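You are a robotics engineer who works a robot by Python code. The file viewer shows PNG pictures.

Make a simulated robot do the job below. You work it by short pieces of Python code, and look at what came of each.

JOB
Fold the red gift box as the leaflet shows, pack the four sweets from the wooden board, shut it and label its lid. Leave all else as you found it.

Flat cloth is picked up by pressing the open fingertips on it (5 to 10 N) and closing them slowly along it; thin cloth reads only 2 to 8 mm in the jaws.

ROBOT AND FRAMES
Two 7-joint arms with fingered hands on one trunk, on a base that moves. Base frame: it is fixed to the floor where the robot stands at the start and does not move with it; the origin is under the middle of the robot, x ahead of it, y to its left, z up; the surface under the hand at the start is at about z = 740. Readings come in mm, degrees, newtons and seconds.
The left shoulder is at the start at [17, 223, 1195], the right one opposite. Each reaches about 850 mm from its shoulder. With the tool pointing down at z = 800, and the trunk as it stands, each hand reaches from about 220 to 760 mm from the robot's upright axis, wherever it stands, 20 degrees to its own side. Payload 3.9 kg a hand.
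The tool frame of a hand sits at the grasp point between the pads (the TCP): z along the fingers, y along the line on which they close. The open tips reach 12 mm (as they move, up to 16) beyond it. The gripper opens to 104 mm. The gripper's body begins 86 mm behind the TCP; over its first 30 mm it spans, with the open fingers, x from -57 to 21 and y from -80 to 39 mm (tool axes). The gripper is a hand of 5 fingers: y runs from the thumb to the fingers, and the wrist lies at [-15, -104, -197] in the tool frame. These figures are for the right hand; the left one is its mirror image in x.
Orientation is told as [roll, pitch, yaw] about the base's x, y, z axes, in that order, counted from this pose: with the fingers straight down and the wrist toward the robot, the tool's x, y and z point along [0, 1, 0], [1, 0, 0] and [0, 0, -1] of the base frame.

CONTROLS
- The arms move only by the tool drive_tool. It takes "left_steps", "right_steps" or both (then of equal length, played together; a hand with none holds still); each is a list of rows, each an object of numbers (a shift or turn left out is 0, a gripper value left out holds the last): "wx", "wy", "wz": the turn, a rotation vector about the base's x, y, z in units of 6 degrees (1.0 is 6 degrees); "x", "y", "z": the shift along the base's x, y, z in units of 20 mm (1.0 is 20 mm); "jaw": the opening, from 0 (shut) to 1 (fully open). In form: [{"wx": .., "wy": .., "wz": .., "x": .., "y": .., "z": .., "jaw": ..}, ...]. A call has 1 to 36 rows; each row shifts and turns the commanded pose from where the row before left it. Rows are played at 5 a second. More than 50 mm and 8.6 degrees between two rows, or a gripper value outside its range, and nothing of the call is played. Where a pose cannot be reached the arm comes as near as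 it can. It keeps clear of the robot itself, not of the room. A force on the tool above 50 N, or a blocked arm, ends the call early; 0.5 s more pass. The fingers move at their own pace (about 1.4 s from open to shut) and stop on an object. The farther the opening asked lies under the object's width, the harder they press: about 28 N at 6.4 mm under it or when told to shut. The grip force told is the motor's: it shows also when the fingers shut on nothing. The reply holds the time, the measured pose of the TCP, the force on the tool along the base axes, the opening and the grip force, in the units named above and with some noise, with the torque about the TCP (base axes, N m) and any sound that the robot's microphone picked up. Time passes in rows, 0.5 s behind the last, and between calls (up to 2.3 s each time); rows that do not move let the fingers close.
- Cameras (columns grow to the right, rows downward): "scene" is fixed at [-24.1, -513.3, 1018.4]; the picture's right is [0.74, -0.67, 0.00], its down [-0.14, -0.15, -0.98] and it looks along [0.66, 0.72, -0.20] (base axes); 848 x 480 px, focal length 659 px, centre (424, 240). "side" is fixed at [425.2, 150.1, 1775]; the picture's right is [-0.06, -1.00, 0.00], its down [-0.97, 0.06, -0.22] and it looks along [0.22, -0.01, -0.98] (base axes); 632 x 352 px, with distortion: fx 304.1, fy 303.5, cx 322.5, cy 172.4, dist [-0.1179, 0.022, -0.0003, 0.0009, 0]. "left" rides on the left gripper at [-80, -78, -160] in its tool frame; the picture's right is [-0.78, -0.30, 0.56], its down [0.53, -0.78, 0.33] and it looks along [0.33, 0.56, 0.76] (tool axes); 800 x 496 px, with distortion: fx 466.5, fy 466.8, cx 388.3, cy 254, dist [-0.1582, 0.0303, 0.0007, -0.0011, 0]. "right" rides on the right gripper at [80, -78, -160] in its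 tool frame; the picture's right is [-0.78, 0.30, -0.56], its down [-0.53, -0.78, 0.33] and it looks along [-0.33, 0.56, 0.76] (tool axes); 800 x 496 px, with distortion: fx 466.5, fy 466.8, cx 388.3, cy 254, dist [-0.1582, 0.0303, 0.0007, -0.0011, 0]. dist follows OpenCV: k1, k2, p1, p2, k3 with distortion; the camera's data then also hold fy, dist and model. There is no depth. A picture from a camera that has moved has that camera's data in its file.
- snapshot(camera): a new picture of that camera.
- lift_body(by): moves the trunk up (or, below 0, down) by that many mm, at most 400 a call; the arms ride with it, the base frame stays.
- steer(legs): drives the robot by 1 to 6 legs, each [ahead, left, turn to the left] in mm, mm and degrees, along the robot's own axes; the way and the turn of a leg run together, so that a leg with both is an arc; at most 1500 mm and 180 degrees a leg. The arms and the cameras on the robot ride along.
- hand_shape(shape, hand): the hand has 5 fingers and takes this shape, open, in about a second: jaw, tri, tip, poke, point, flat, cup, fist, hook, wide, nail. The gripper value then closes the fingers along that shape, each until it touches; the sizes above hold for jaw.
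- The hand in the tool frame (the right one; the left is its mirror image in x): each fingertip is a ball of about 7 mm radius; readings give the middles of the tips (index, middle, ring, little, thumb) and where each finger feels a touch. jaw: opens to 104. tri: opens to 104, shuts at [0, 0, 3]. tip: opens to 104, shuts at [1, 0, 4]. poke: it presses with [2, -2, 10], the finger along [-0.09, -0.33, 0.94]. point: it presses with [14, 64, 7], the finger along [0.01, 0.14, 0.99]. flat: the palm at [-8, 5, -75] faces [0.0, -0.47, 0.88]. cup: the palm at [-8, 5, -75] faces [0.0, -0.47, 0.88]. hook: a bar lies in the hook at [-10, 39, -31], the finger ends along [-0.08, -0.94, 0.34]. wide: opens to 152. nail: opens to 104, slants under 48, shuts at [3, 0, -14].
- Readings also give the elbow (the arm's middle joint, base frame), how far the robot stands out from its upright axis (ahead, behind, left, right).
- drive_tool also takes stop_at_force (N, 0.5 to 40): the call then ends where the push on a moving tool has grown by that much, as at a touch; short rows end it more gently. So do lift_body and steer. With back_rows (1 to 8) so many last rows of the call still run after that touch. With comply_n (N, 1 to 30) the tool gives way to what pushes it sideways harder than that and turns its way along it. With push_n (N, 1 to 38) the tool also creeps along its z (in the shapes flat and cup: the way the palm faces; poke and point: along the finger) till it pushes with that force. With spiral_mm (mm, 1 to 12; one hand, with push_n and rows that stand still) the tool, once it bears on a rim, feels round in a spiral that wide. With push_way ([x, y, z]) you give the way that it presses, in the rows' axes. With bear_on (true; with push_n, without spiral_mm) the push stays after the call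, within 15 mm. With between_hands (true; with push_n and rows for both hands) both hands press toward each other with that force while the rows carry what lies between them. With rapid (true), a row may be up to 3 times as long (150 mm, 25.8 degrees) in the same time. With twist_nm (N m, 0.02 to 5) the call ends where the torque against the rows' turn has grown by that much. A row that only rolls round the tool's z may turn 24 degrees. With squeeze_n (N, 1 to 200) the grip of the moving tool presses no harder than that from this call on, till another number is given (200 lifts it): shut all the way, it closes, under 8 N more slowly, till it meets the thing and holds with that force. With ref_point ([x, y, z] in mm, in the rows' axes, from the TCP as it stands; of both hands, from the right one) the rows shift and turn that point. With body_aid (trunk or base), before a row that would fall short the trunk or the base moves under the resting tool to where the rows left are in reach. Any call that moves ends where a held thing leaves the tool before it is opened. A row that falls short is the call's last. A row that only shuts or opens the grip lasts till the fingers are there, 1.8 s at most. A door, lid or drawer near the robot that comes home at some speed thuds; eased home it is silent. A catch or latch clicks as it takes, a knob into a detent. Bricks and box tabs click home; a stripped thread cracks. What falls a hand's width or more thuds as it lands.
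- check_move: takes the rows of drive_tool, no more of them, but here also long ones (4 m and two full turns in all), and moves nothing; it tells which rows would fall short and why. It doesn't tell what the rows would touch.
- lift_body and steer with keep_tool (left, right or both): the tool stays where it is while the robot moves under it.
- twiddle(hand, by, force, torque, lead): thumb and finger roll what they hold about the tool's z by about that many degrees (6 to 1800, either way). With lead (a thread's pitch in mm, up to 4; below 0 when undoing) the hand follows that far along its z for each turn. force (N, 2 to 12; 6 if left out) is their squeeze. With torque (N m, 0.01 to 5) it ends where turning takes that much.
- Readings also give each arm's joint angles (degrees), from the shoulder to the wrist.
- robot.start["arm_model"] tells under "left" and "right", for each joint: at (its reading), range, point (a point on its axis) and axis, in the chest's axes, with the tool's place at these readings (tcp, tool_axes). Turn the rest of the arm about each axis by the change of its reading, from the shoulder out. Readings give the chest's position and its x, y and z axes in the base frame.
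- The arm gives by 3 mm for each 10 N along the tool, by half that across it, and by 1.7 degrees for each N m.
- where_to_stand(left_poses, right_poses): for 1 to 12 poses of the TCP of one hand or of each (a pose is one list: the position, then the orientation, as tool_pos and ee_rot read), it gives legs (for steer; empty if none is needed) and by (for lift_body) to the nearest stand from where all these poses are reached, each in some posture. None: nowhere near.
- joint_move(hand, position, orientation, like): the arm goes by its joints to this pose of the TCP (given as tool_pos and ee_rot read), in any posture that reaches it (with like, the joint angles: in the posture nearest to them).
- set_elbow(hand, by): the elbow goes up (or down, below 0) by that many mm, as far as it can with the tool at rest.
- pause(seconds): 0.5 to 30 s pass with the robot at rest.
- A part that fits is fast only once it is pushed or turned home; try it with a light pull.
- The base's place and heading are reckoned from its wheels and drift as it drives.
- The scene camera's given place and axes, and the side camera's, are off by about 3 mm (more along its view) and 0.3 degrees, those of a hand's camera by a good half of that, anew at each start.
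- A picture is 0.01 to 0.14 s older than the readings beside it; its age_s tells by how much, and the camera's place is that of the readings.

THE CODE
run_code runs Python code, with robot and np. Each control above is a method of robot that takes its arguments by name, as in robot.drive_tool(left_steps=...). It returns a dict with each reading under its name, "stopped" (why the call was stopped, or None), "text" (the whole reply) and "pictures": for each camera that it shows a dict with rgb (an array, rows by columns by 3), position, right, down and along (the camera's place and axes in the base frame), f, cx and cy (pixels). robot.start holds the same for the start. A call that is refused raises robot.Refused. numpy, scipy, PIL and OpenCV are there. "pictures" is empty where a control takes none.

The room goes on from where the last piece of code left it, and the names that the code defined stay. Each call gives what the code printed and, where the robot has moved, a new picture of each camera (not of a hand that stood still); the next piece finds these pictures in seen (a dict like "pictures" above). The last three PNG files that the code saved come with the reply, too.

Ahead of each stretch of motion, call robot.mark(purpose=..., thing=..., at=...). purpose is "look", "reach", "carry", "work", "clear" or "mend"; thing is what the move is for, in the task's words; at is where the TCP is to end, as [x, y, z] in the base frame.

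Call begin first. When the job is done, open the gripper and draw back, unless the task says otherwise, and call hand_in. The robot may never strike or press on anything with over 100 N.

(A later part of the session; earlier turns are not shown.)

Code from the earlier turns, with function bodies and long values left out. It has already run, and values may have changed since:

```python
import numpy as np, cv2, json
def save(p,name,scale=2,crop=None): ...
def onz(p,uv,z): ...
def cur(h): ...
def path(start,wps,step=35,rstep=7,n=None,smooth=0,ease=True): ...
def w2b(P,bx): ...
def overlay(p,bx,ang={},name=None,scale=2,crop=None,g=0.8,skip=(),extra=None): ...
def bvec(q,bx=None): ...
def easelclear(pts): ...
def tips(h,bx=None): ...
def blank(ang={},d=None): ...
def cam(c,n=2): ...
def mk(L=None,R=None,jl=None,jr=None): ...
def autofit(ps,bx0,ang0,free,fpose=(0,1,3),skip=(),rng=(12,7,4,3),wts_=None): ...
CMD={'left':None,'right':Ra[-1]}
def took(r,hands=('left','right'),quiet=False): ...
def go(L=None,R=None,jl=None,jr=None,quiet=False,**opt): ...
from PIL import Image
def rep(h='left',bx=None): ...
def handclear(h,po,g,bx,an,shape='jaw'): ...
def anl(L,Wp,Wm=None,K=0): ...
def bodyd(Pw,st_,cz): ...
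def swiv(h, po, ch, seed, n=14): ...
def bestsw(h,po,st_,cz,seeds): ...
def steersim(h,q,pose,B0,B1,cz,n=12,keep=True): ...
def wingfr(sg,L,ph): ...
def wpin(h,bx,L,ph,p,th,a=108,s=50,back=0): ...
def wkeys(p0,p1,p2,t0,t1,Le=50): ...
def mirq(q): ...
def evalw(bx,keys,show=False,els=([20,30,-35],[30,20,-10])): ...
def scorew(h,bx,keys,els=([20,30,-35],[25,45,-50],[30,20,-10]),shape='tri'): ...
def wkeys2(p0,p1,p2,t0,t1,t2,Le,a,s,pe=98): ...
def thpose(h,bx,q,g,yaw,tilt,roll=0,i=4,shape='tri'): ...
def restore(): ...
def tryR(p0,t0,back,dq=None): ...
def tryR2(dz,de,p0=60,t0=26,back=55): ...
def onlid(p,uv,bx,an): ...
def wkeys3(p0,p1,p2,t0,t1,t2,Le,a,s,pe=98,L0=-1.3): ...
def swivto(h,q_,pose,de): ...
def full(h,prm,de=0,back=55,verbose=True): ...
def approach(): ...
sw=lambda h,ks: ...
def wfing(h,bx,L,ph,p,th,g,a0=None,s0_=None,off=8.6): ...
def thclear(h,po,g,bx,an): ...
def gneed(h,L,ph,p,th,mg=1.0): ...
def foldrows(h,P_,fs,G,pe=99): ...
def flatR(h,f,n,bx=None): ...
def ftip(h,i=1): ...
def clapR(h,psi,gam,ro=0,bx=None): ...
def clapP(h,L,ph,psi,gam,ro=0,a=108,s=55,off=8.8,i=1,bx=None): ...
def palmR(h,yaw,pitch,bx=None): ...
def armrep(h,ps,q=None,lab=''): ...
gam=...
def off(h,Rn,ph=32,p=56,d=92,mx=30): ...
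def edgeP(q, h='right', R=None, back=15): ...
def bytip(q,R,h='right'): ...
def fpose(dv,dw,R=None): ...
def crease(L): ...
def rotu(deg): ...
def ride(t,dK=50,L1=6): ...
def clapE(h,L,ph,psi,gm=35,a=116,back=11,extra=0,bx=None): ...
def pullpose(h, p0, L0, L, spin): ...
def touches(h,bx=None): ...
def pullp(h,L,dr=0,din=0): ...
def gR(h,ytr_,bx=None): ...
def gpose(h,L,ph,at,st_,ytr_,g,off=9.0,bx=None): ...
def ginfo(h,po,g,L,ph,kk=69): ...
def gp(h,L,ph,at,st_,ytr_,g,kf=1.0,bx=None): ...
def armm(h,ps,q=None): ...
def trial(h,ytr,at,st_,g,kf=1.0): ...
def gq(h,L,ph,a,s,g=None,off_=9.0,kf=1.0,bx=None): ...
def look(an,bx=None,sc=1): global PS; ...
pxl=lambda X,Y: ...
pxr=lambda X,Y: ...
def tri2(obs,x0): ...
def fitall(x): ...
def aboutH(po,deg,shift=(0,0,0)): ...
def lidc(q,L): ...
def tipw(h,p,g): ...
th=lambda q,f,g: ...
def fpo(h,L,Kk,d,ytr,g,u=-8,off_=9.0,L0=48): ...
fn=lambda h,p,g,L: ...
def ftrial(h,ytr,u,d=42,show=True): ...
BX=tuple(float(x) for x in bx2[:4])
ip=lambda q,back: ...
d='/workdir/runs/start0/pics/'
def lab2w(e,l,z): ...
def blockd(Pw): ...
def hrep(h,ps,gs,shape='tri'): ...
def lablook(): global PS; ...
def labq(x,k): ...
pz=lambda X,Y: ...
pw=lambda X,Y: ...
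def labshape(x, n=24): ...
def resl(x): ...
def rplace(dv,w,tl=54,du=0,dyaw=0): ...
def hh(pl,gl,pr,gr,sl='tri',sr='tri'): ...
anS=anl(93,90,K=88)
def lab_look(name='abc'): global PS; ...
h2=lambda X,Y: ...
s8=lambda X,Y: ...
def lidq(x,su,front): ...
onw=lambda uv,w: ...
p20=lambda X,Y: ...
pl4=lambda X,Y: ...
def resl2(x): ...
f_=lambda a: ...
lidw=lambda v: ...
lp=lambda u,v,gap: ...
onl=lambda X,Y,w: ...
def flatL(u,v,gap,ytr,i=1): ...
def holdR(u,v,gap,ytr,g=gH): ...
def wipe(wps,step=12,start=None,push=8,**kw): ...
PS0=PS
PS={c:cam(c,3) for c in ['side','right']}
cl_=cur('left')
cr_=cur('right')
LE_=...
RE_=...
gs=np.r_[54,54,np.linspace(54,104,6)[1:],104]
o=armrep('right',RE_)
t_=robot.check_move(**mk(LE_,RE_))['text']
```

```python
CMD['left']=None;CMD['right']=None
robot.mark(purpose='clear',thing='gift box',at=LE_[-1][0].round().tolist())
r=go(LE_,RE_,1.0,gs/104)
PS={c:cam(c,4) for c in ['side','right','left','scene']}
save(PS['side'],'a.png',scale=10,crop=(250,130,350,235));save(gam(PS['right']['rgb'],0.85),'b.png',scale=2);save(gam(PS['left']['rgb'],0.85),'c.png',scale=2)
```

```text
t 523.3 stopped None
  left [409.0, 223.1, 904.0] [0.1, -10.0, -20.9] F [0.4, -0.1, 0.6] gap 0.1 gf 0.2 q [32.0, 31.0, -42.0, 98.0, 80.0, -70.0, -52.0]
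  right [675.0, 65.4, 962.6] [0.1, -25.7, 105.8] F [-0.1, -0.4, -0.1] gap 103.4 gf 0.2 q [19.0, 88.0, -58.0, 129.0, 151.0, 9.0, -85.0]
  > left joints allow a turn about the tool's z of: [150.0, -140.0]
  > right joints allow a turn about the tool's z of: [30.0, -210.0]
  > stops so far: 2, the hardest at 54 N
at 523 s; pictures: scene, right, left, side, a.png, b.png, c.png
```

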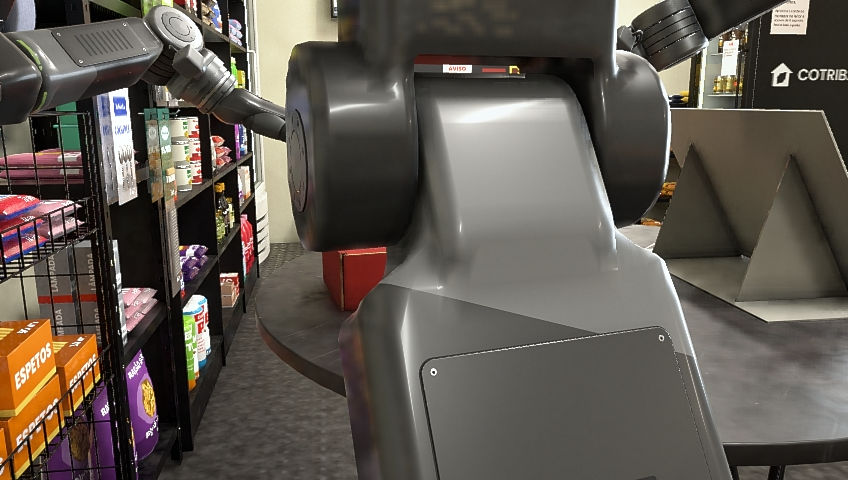

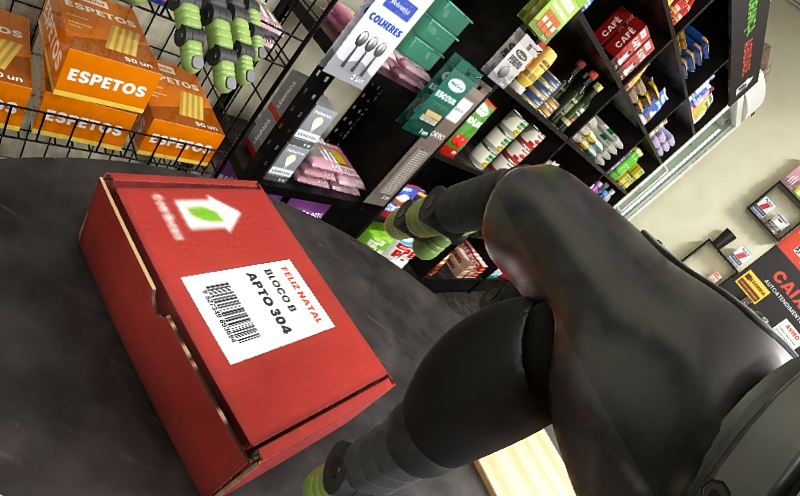

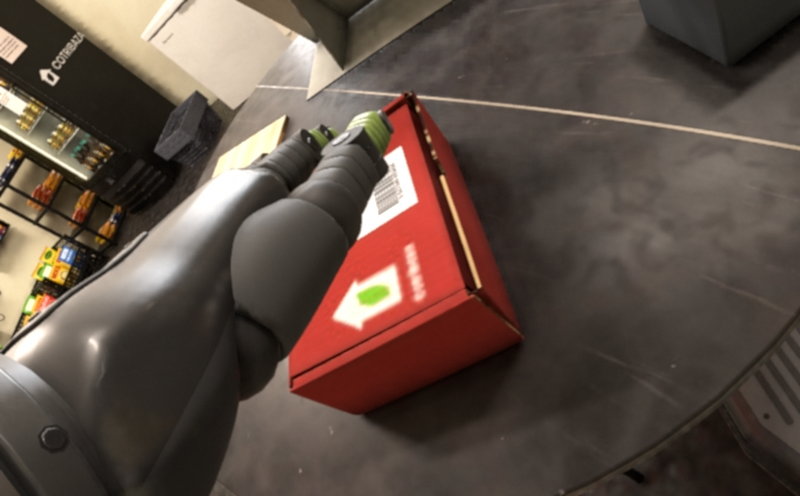

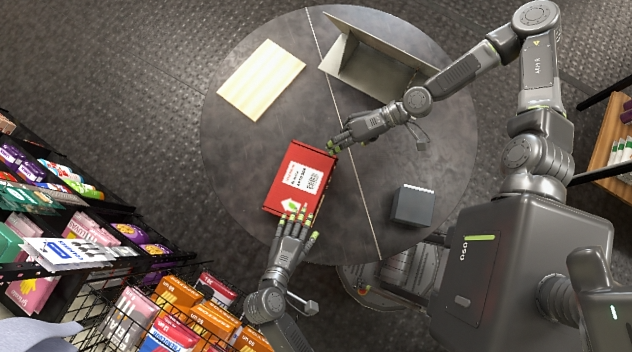

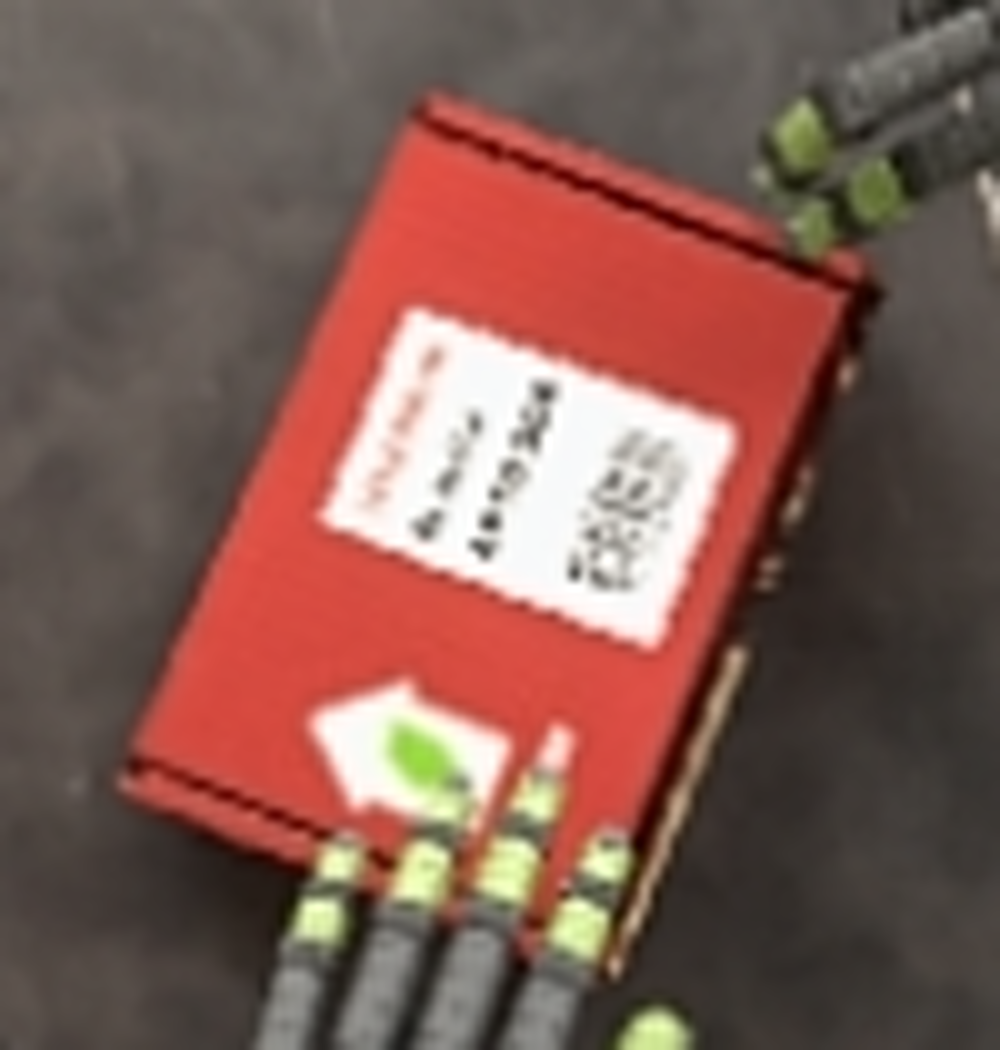

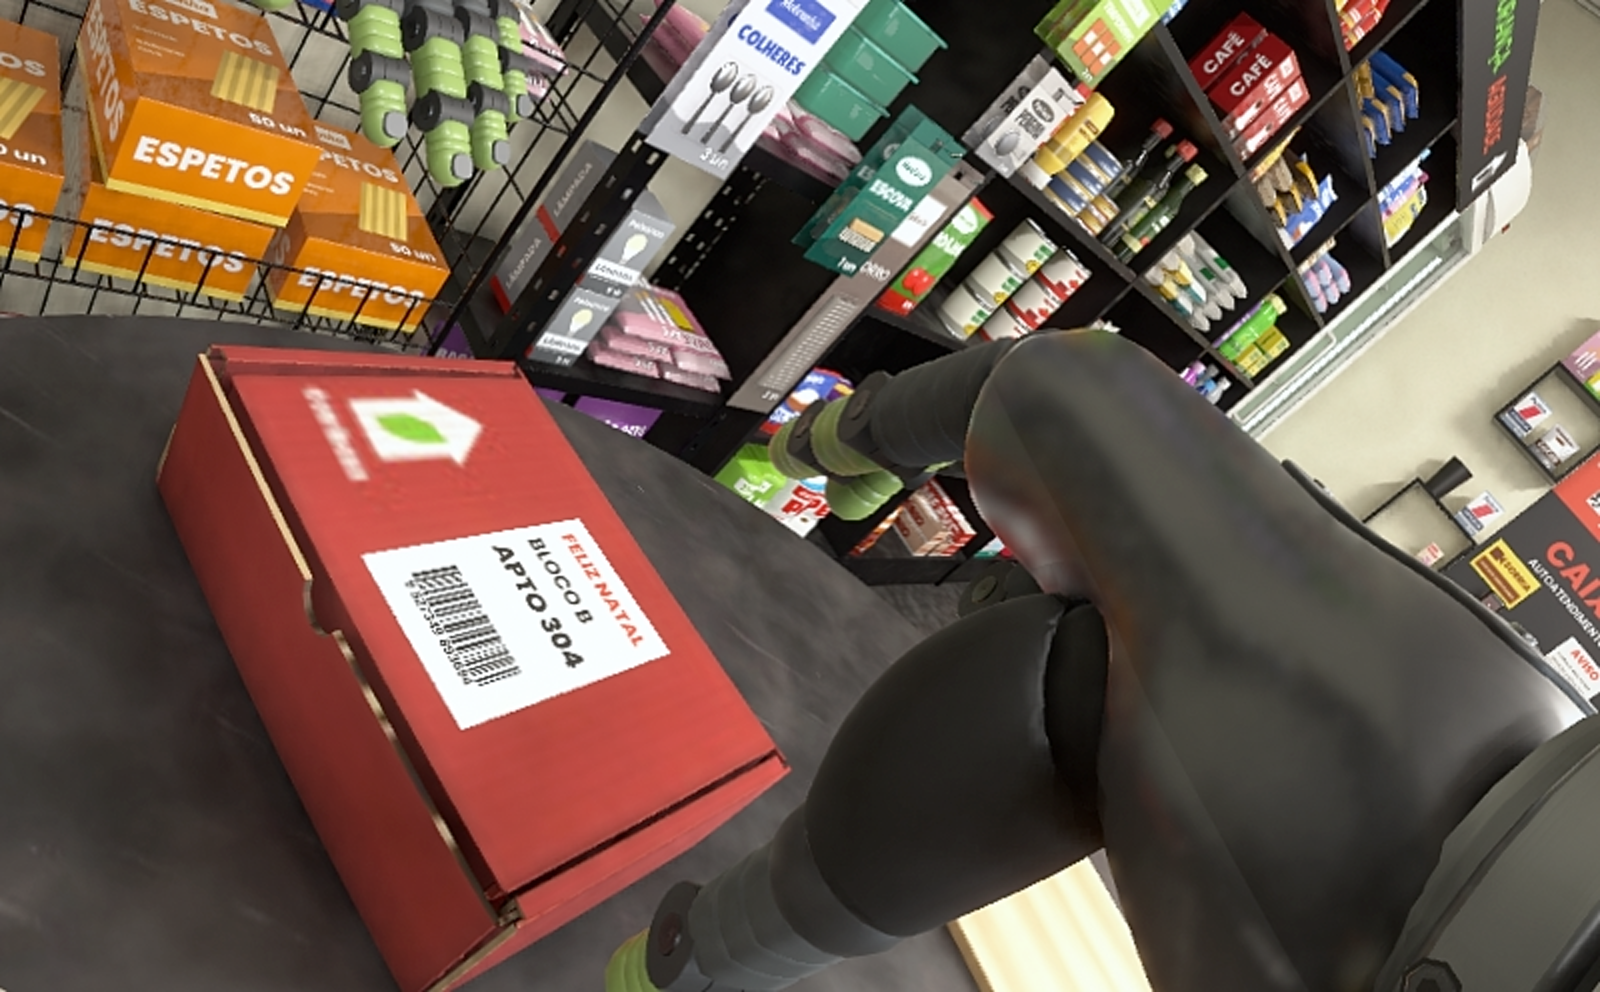

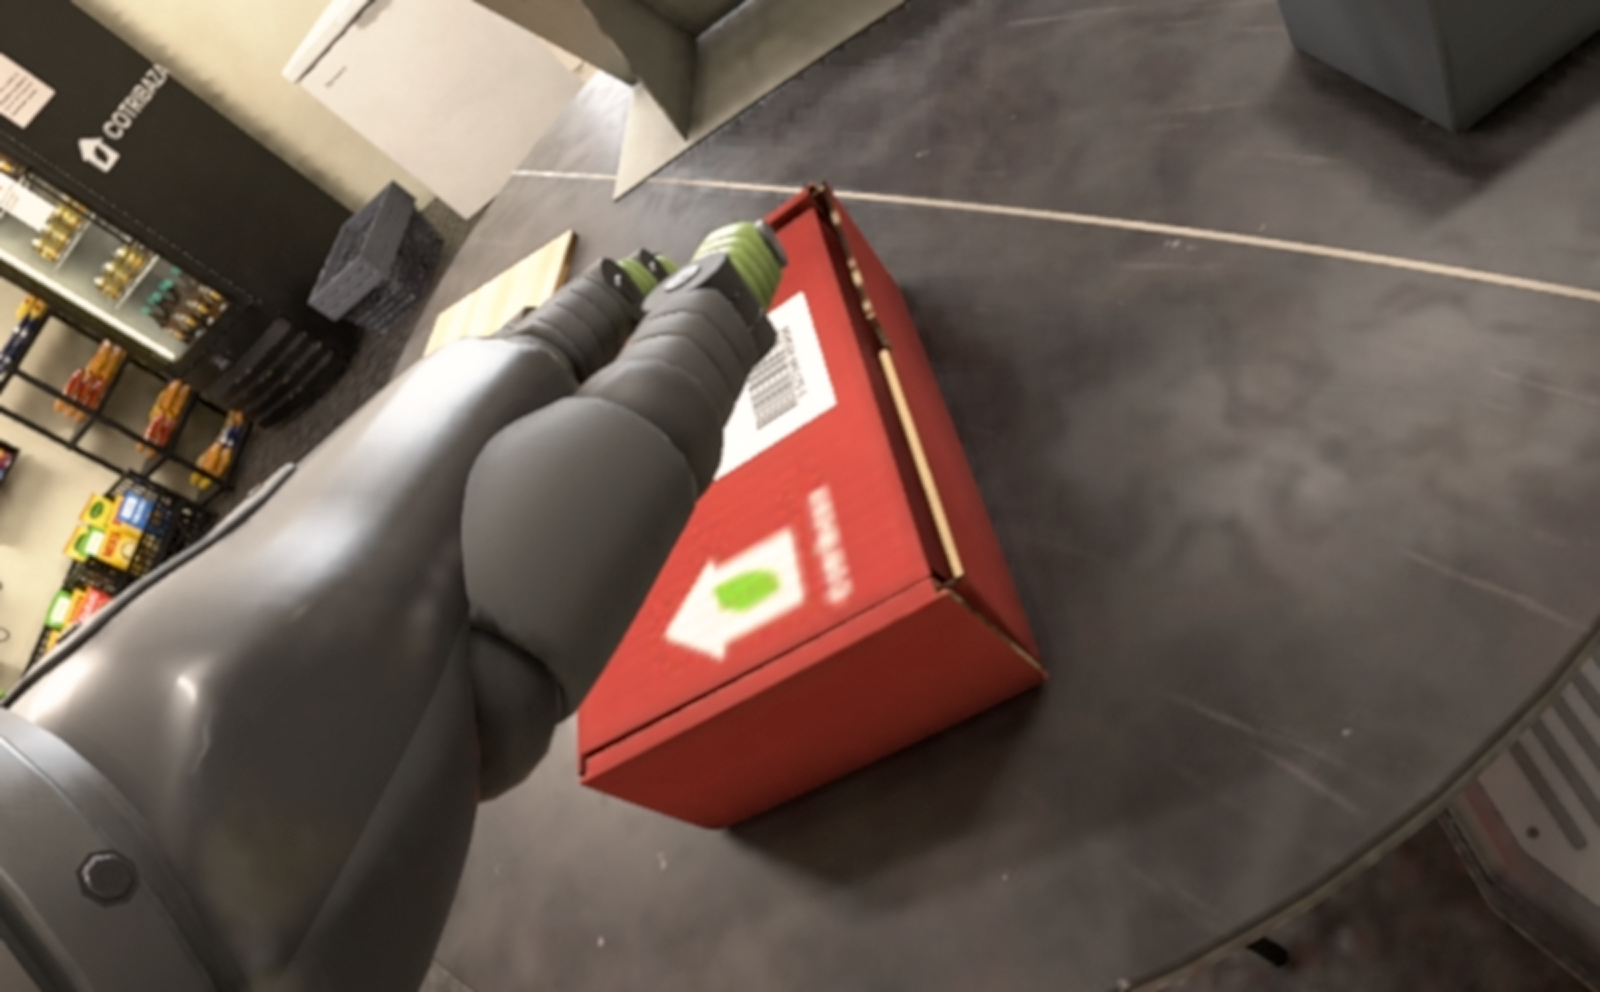

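```python
hq=lambda X,Y,w:w2b(onz(PS['right'],h2(X,Y),BX[2]+w),BX)
lid=np.array([hq(519,374,77.5),hq(775,750,77.5),hq(505,892,72),hq(233,376,72)]);lab=np.array([hq(580,519,76.7),hq(670,653,76.7),hq(462,729,72.7),hq(362,554,72.7)])
print('lid',lid.round(1).tolist(),'label',lab.round(1).tolist());print('offset u,v',(lab.mean(0)-lid.mean(0)).round(1))
az=lambda Q:np.degrees(np.arctan2(*(((Q[3]-Q[0])+(Q[2]-Q[1]))[:2])));print('skew',round(az(lab)-az(lid),1))
b3,a3=autofit([PS['left'],PS['right']],BX,dict(anl(93,90,K=88),B=88),['B','F'],fpose=(0,1,3))
im0=np.array(Image.open(d+'000_side.png').convert('RGB')) if isinstance(d,str) else np.array(Image.open('/workdir/runs/start0/pics/000_side.png').convert('RGB'))
Image.fromarray(np.vstack([cv2.resize(x,None,fx=2,fy=2,interpolation=cv2.INTER_CUBIC) for x in (im0,PS['side']['rgb'])])).save('a.png')
bl=(0.5*im0+0.5*PS['side']['rgb']).astype(np.uint8);save(bl,'b.png',scale=2.5)
```

```text
lid [[116.2, -84.5, 77.5], [-114.9, -86.0, 77.5], [-113.8, 68.1, 72.0], [112.6, 68.4, 72.0]] label [[21.6, -62.8, 76.7], [-55.2, -63.6, 76.7], [-57.3, 50.9, 72.7], [20.1, 52.3, 72.7]]
offset u,v [-17.8   2.7  -0. ]
skew -0.4
pose [ 603.   211.2  742.2 -115.     0.     0. ] {'B': 83.5, 'F': 86.2} sd [0.2 0.1 0.1 0.2 0.5] n [153, 217] med 0.47
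at 523 s; pictures: a.png, b.png
```

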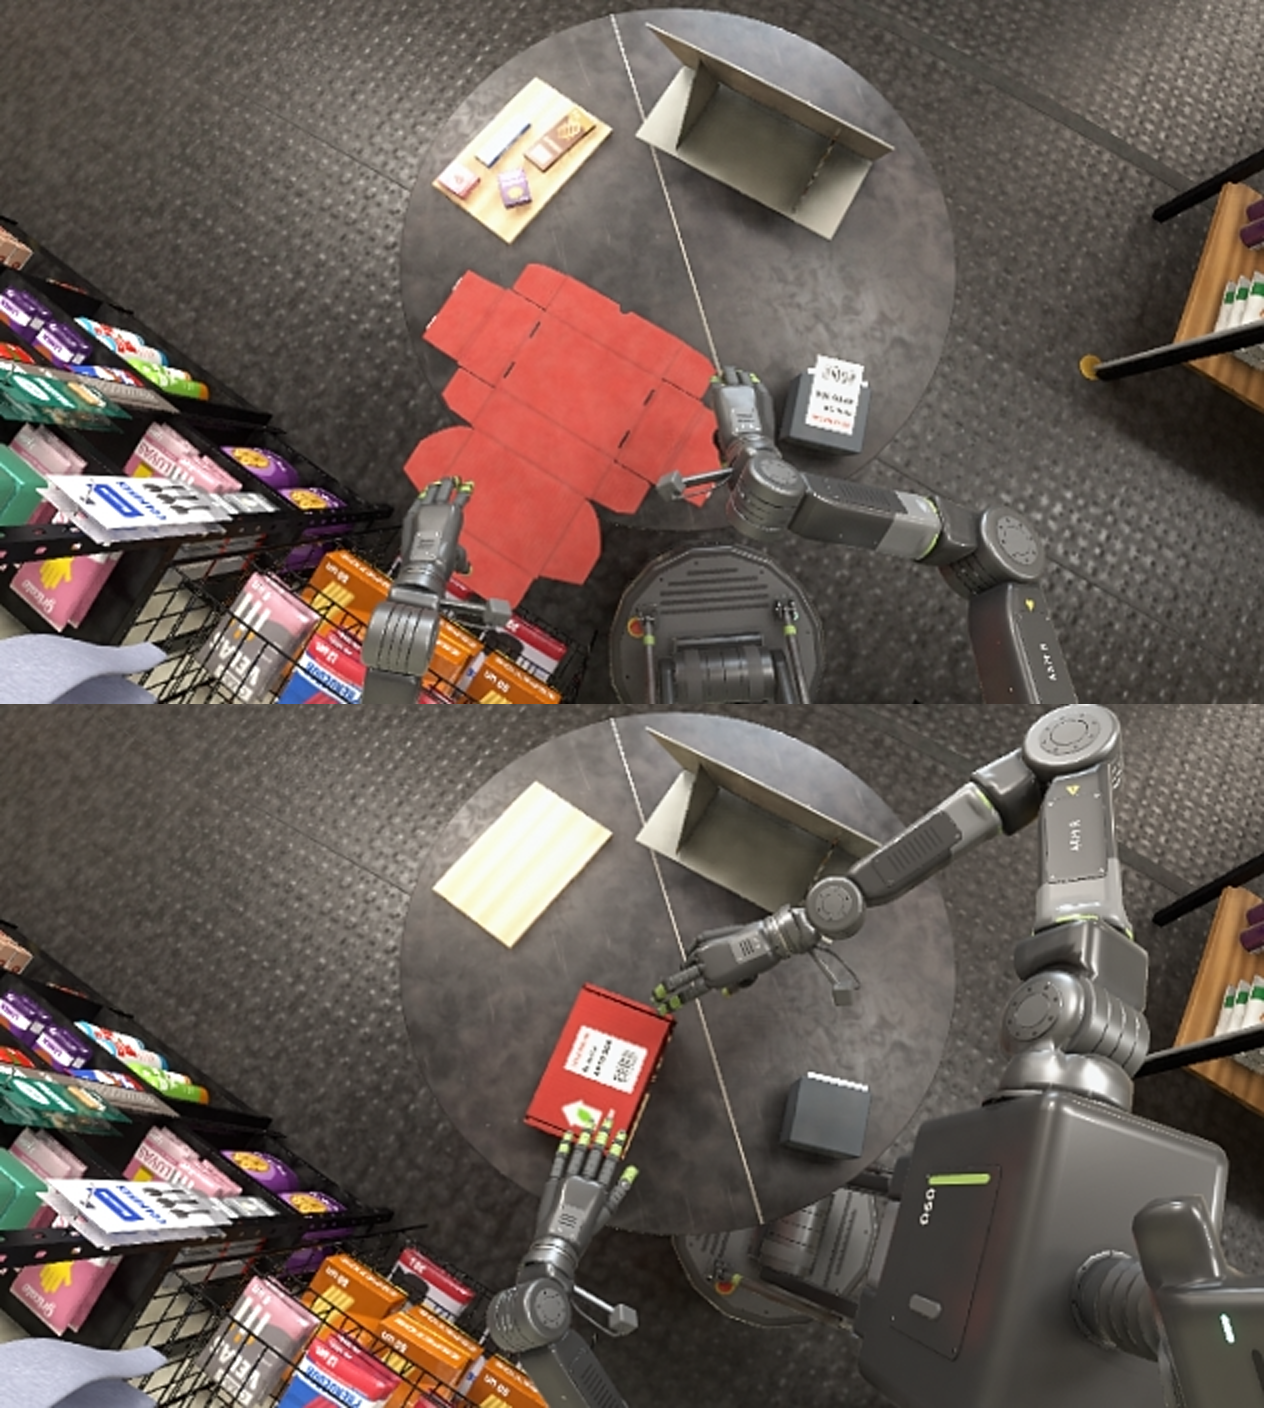

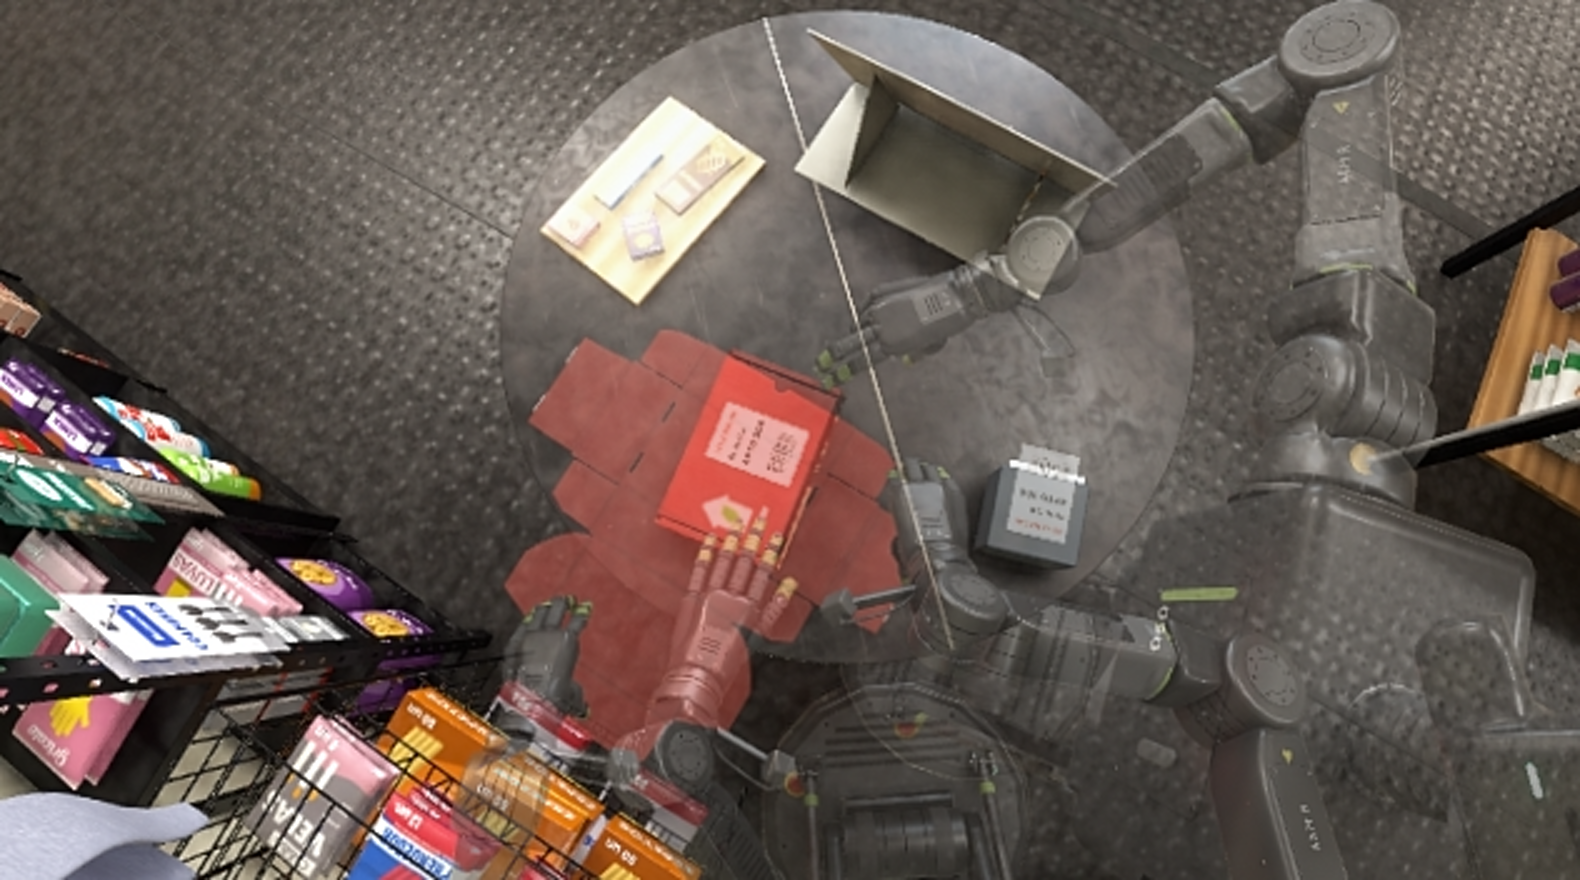

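```python
pl=blank(a3)[0];print({k:pl[k].round(1).tolist() for k in('Sp','Tp','base')})
sk=('base','eFp','eFm','eBp','eBm','Wp','Wm','K','Ip','Im','slotp1','slotp-1','slotm1','slotm-1')
Image.fromarray(overlay(PS['left'],b3[:4],a3,scale=5,crop=(275,250,540,430),skip=sk,g=0.65)).save('a.png')
Image.fromarray(overlay(PS['right'],b3[:4],a3,scale=5,crop=(180,340,420,496),skip=sk,g=0.65)).save('b.png')
Image.fromarray(overlay(PS['right'],b3[:4],a3,scale=6,crop=(70,160,290,270),skip=sk,g=0.65)).save('c.png')
```

```text
{'Sp': [[121.0, -80.0, 0.0], [121.0, 80.0, 0.0], [121.0, 80.0, 79.0], [121.0, -80.0, 79.0]], 'Tp': [[121.0, -76.5, 79.0], [121.0, 76.5, 79.0], [114.5, 76.5, 79.0], [114.5, -76.5, 79.0]], 'base': [[-121.0, -78.8, 0.0], [121.0, -78.8, 0.0], [121.0, 78.8, 0.0], [-121.0, 78.8, 0.0]]}
at 523 s; pictures: a.png, b.png, c.png
```

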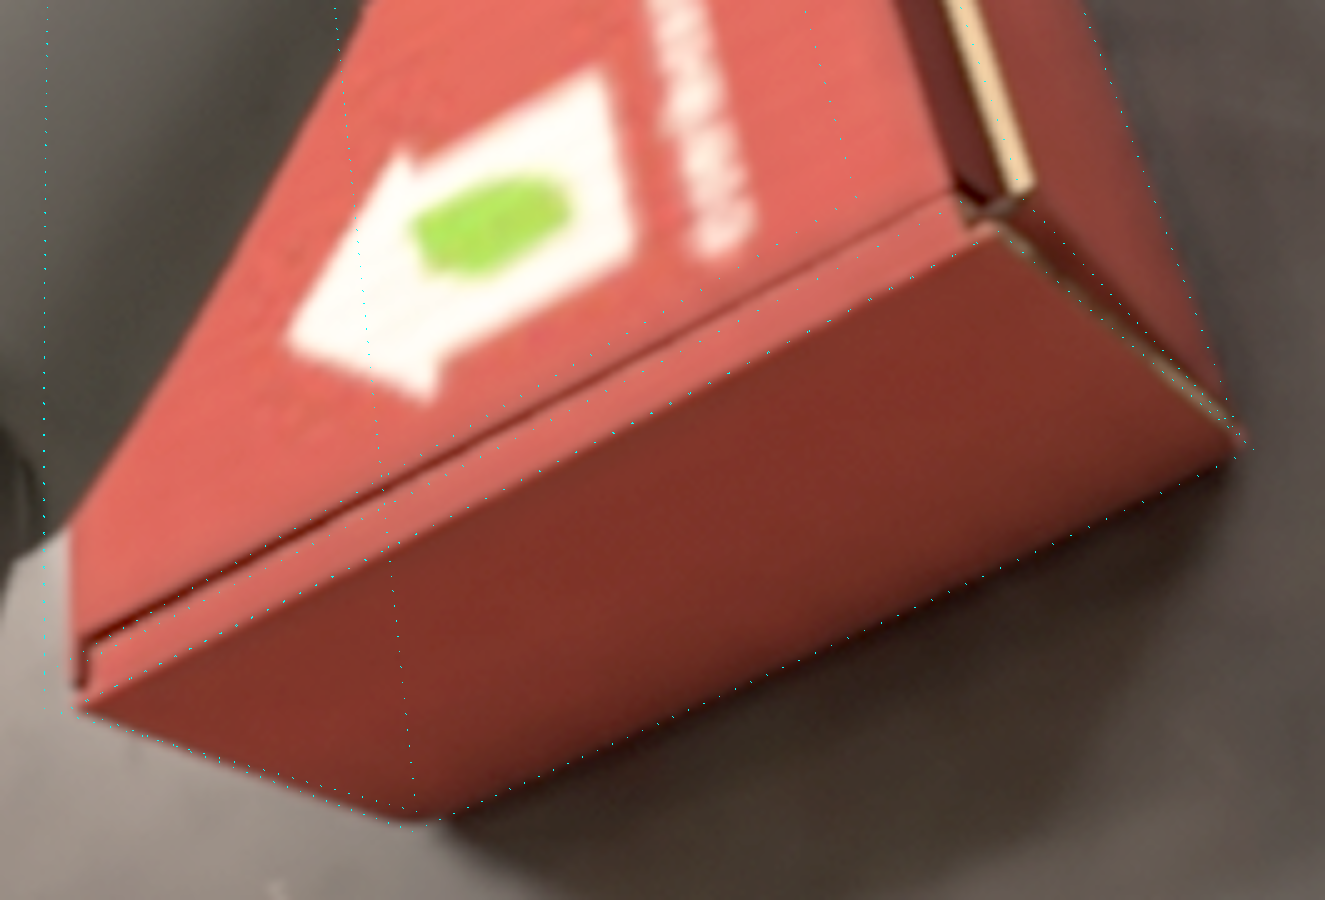

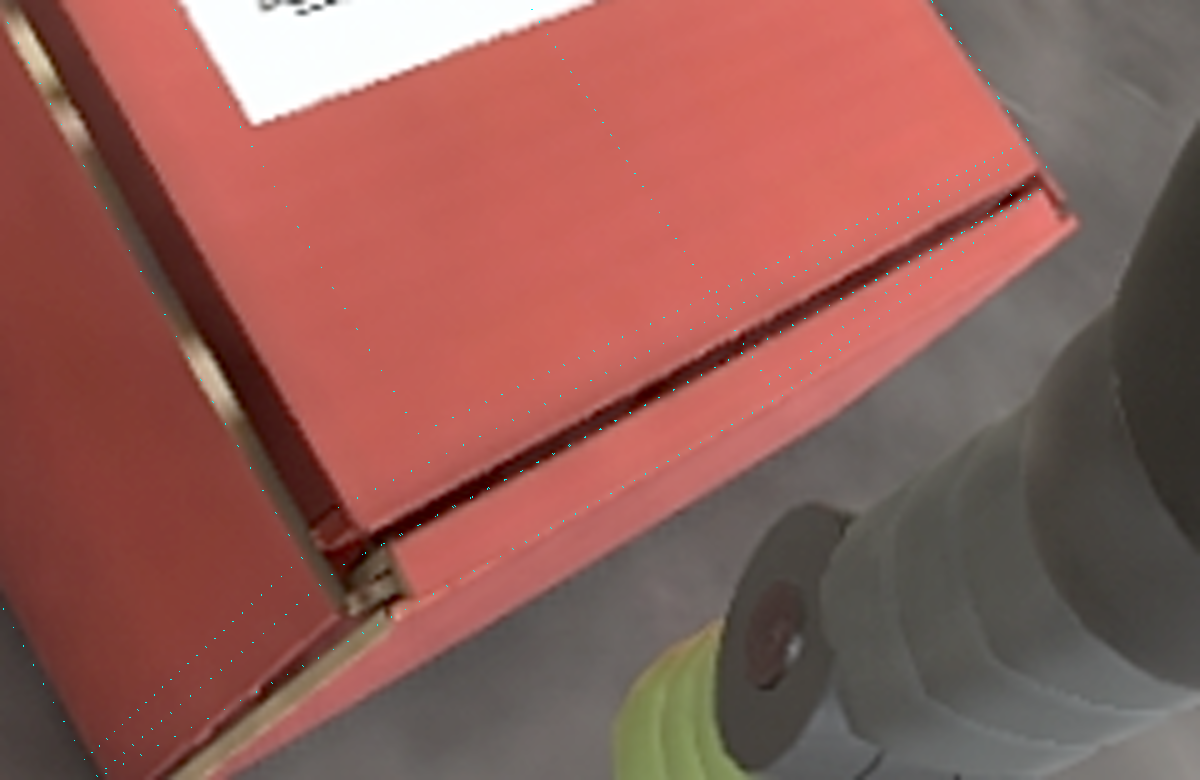

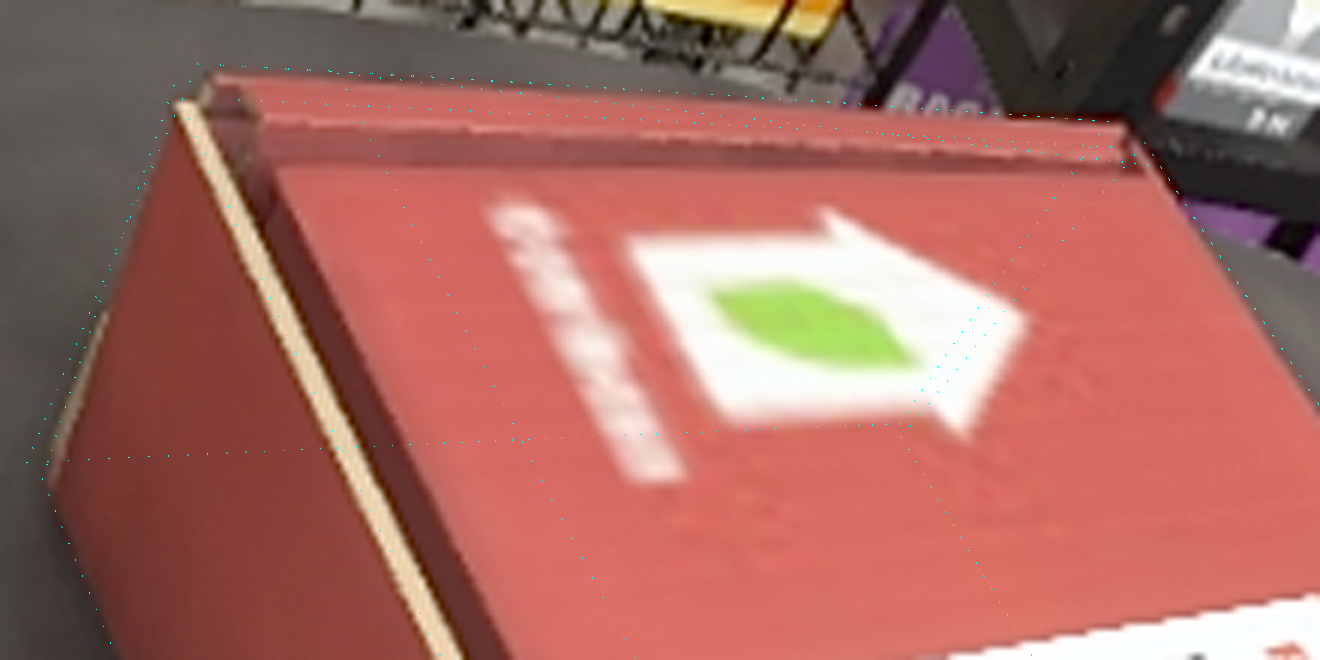

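Request:
hand_in()

```text
Handed in.
```

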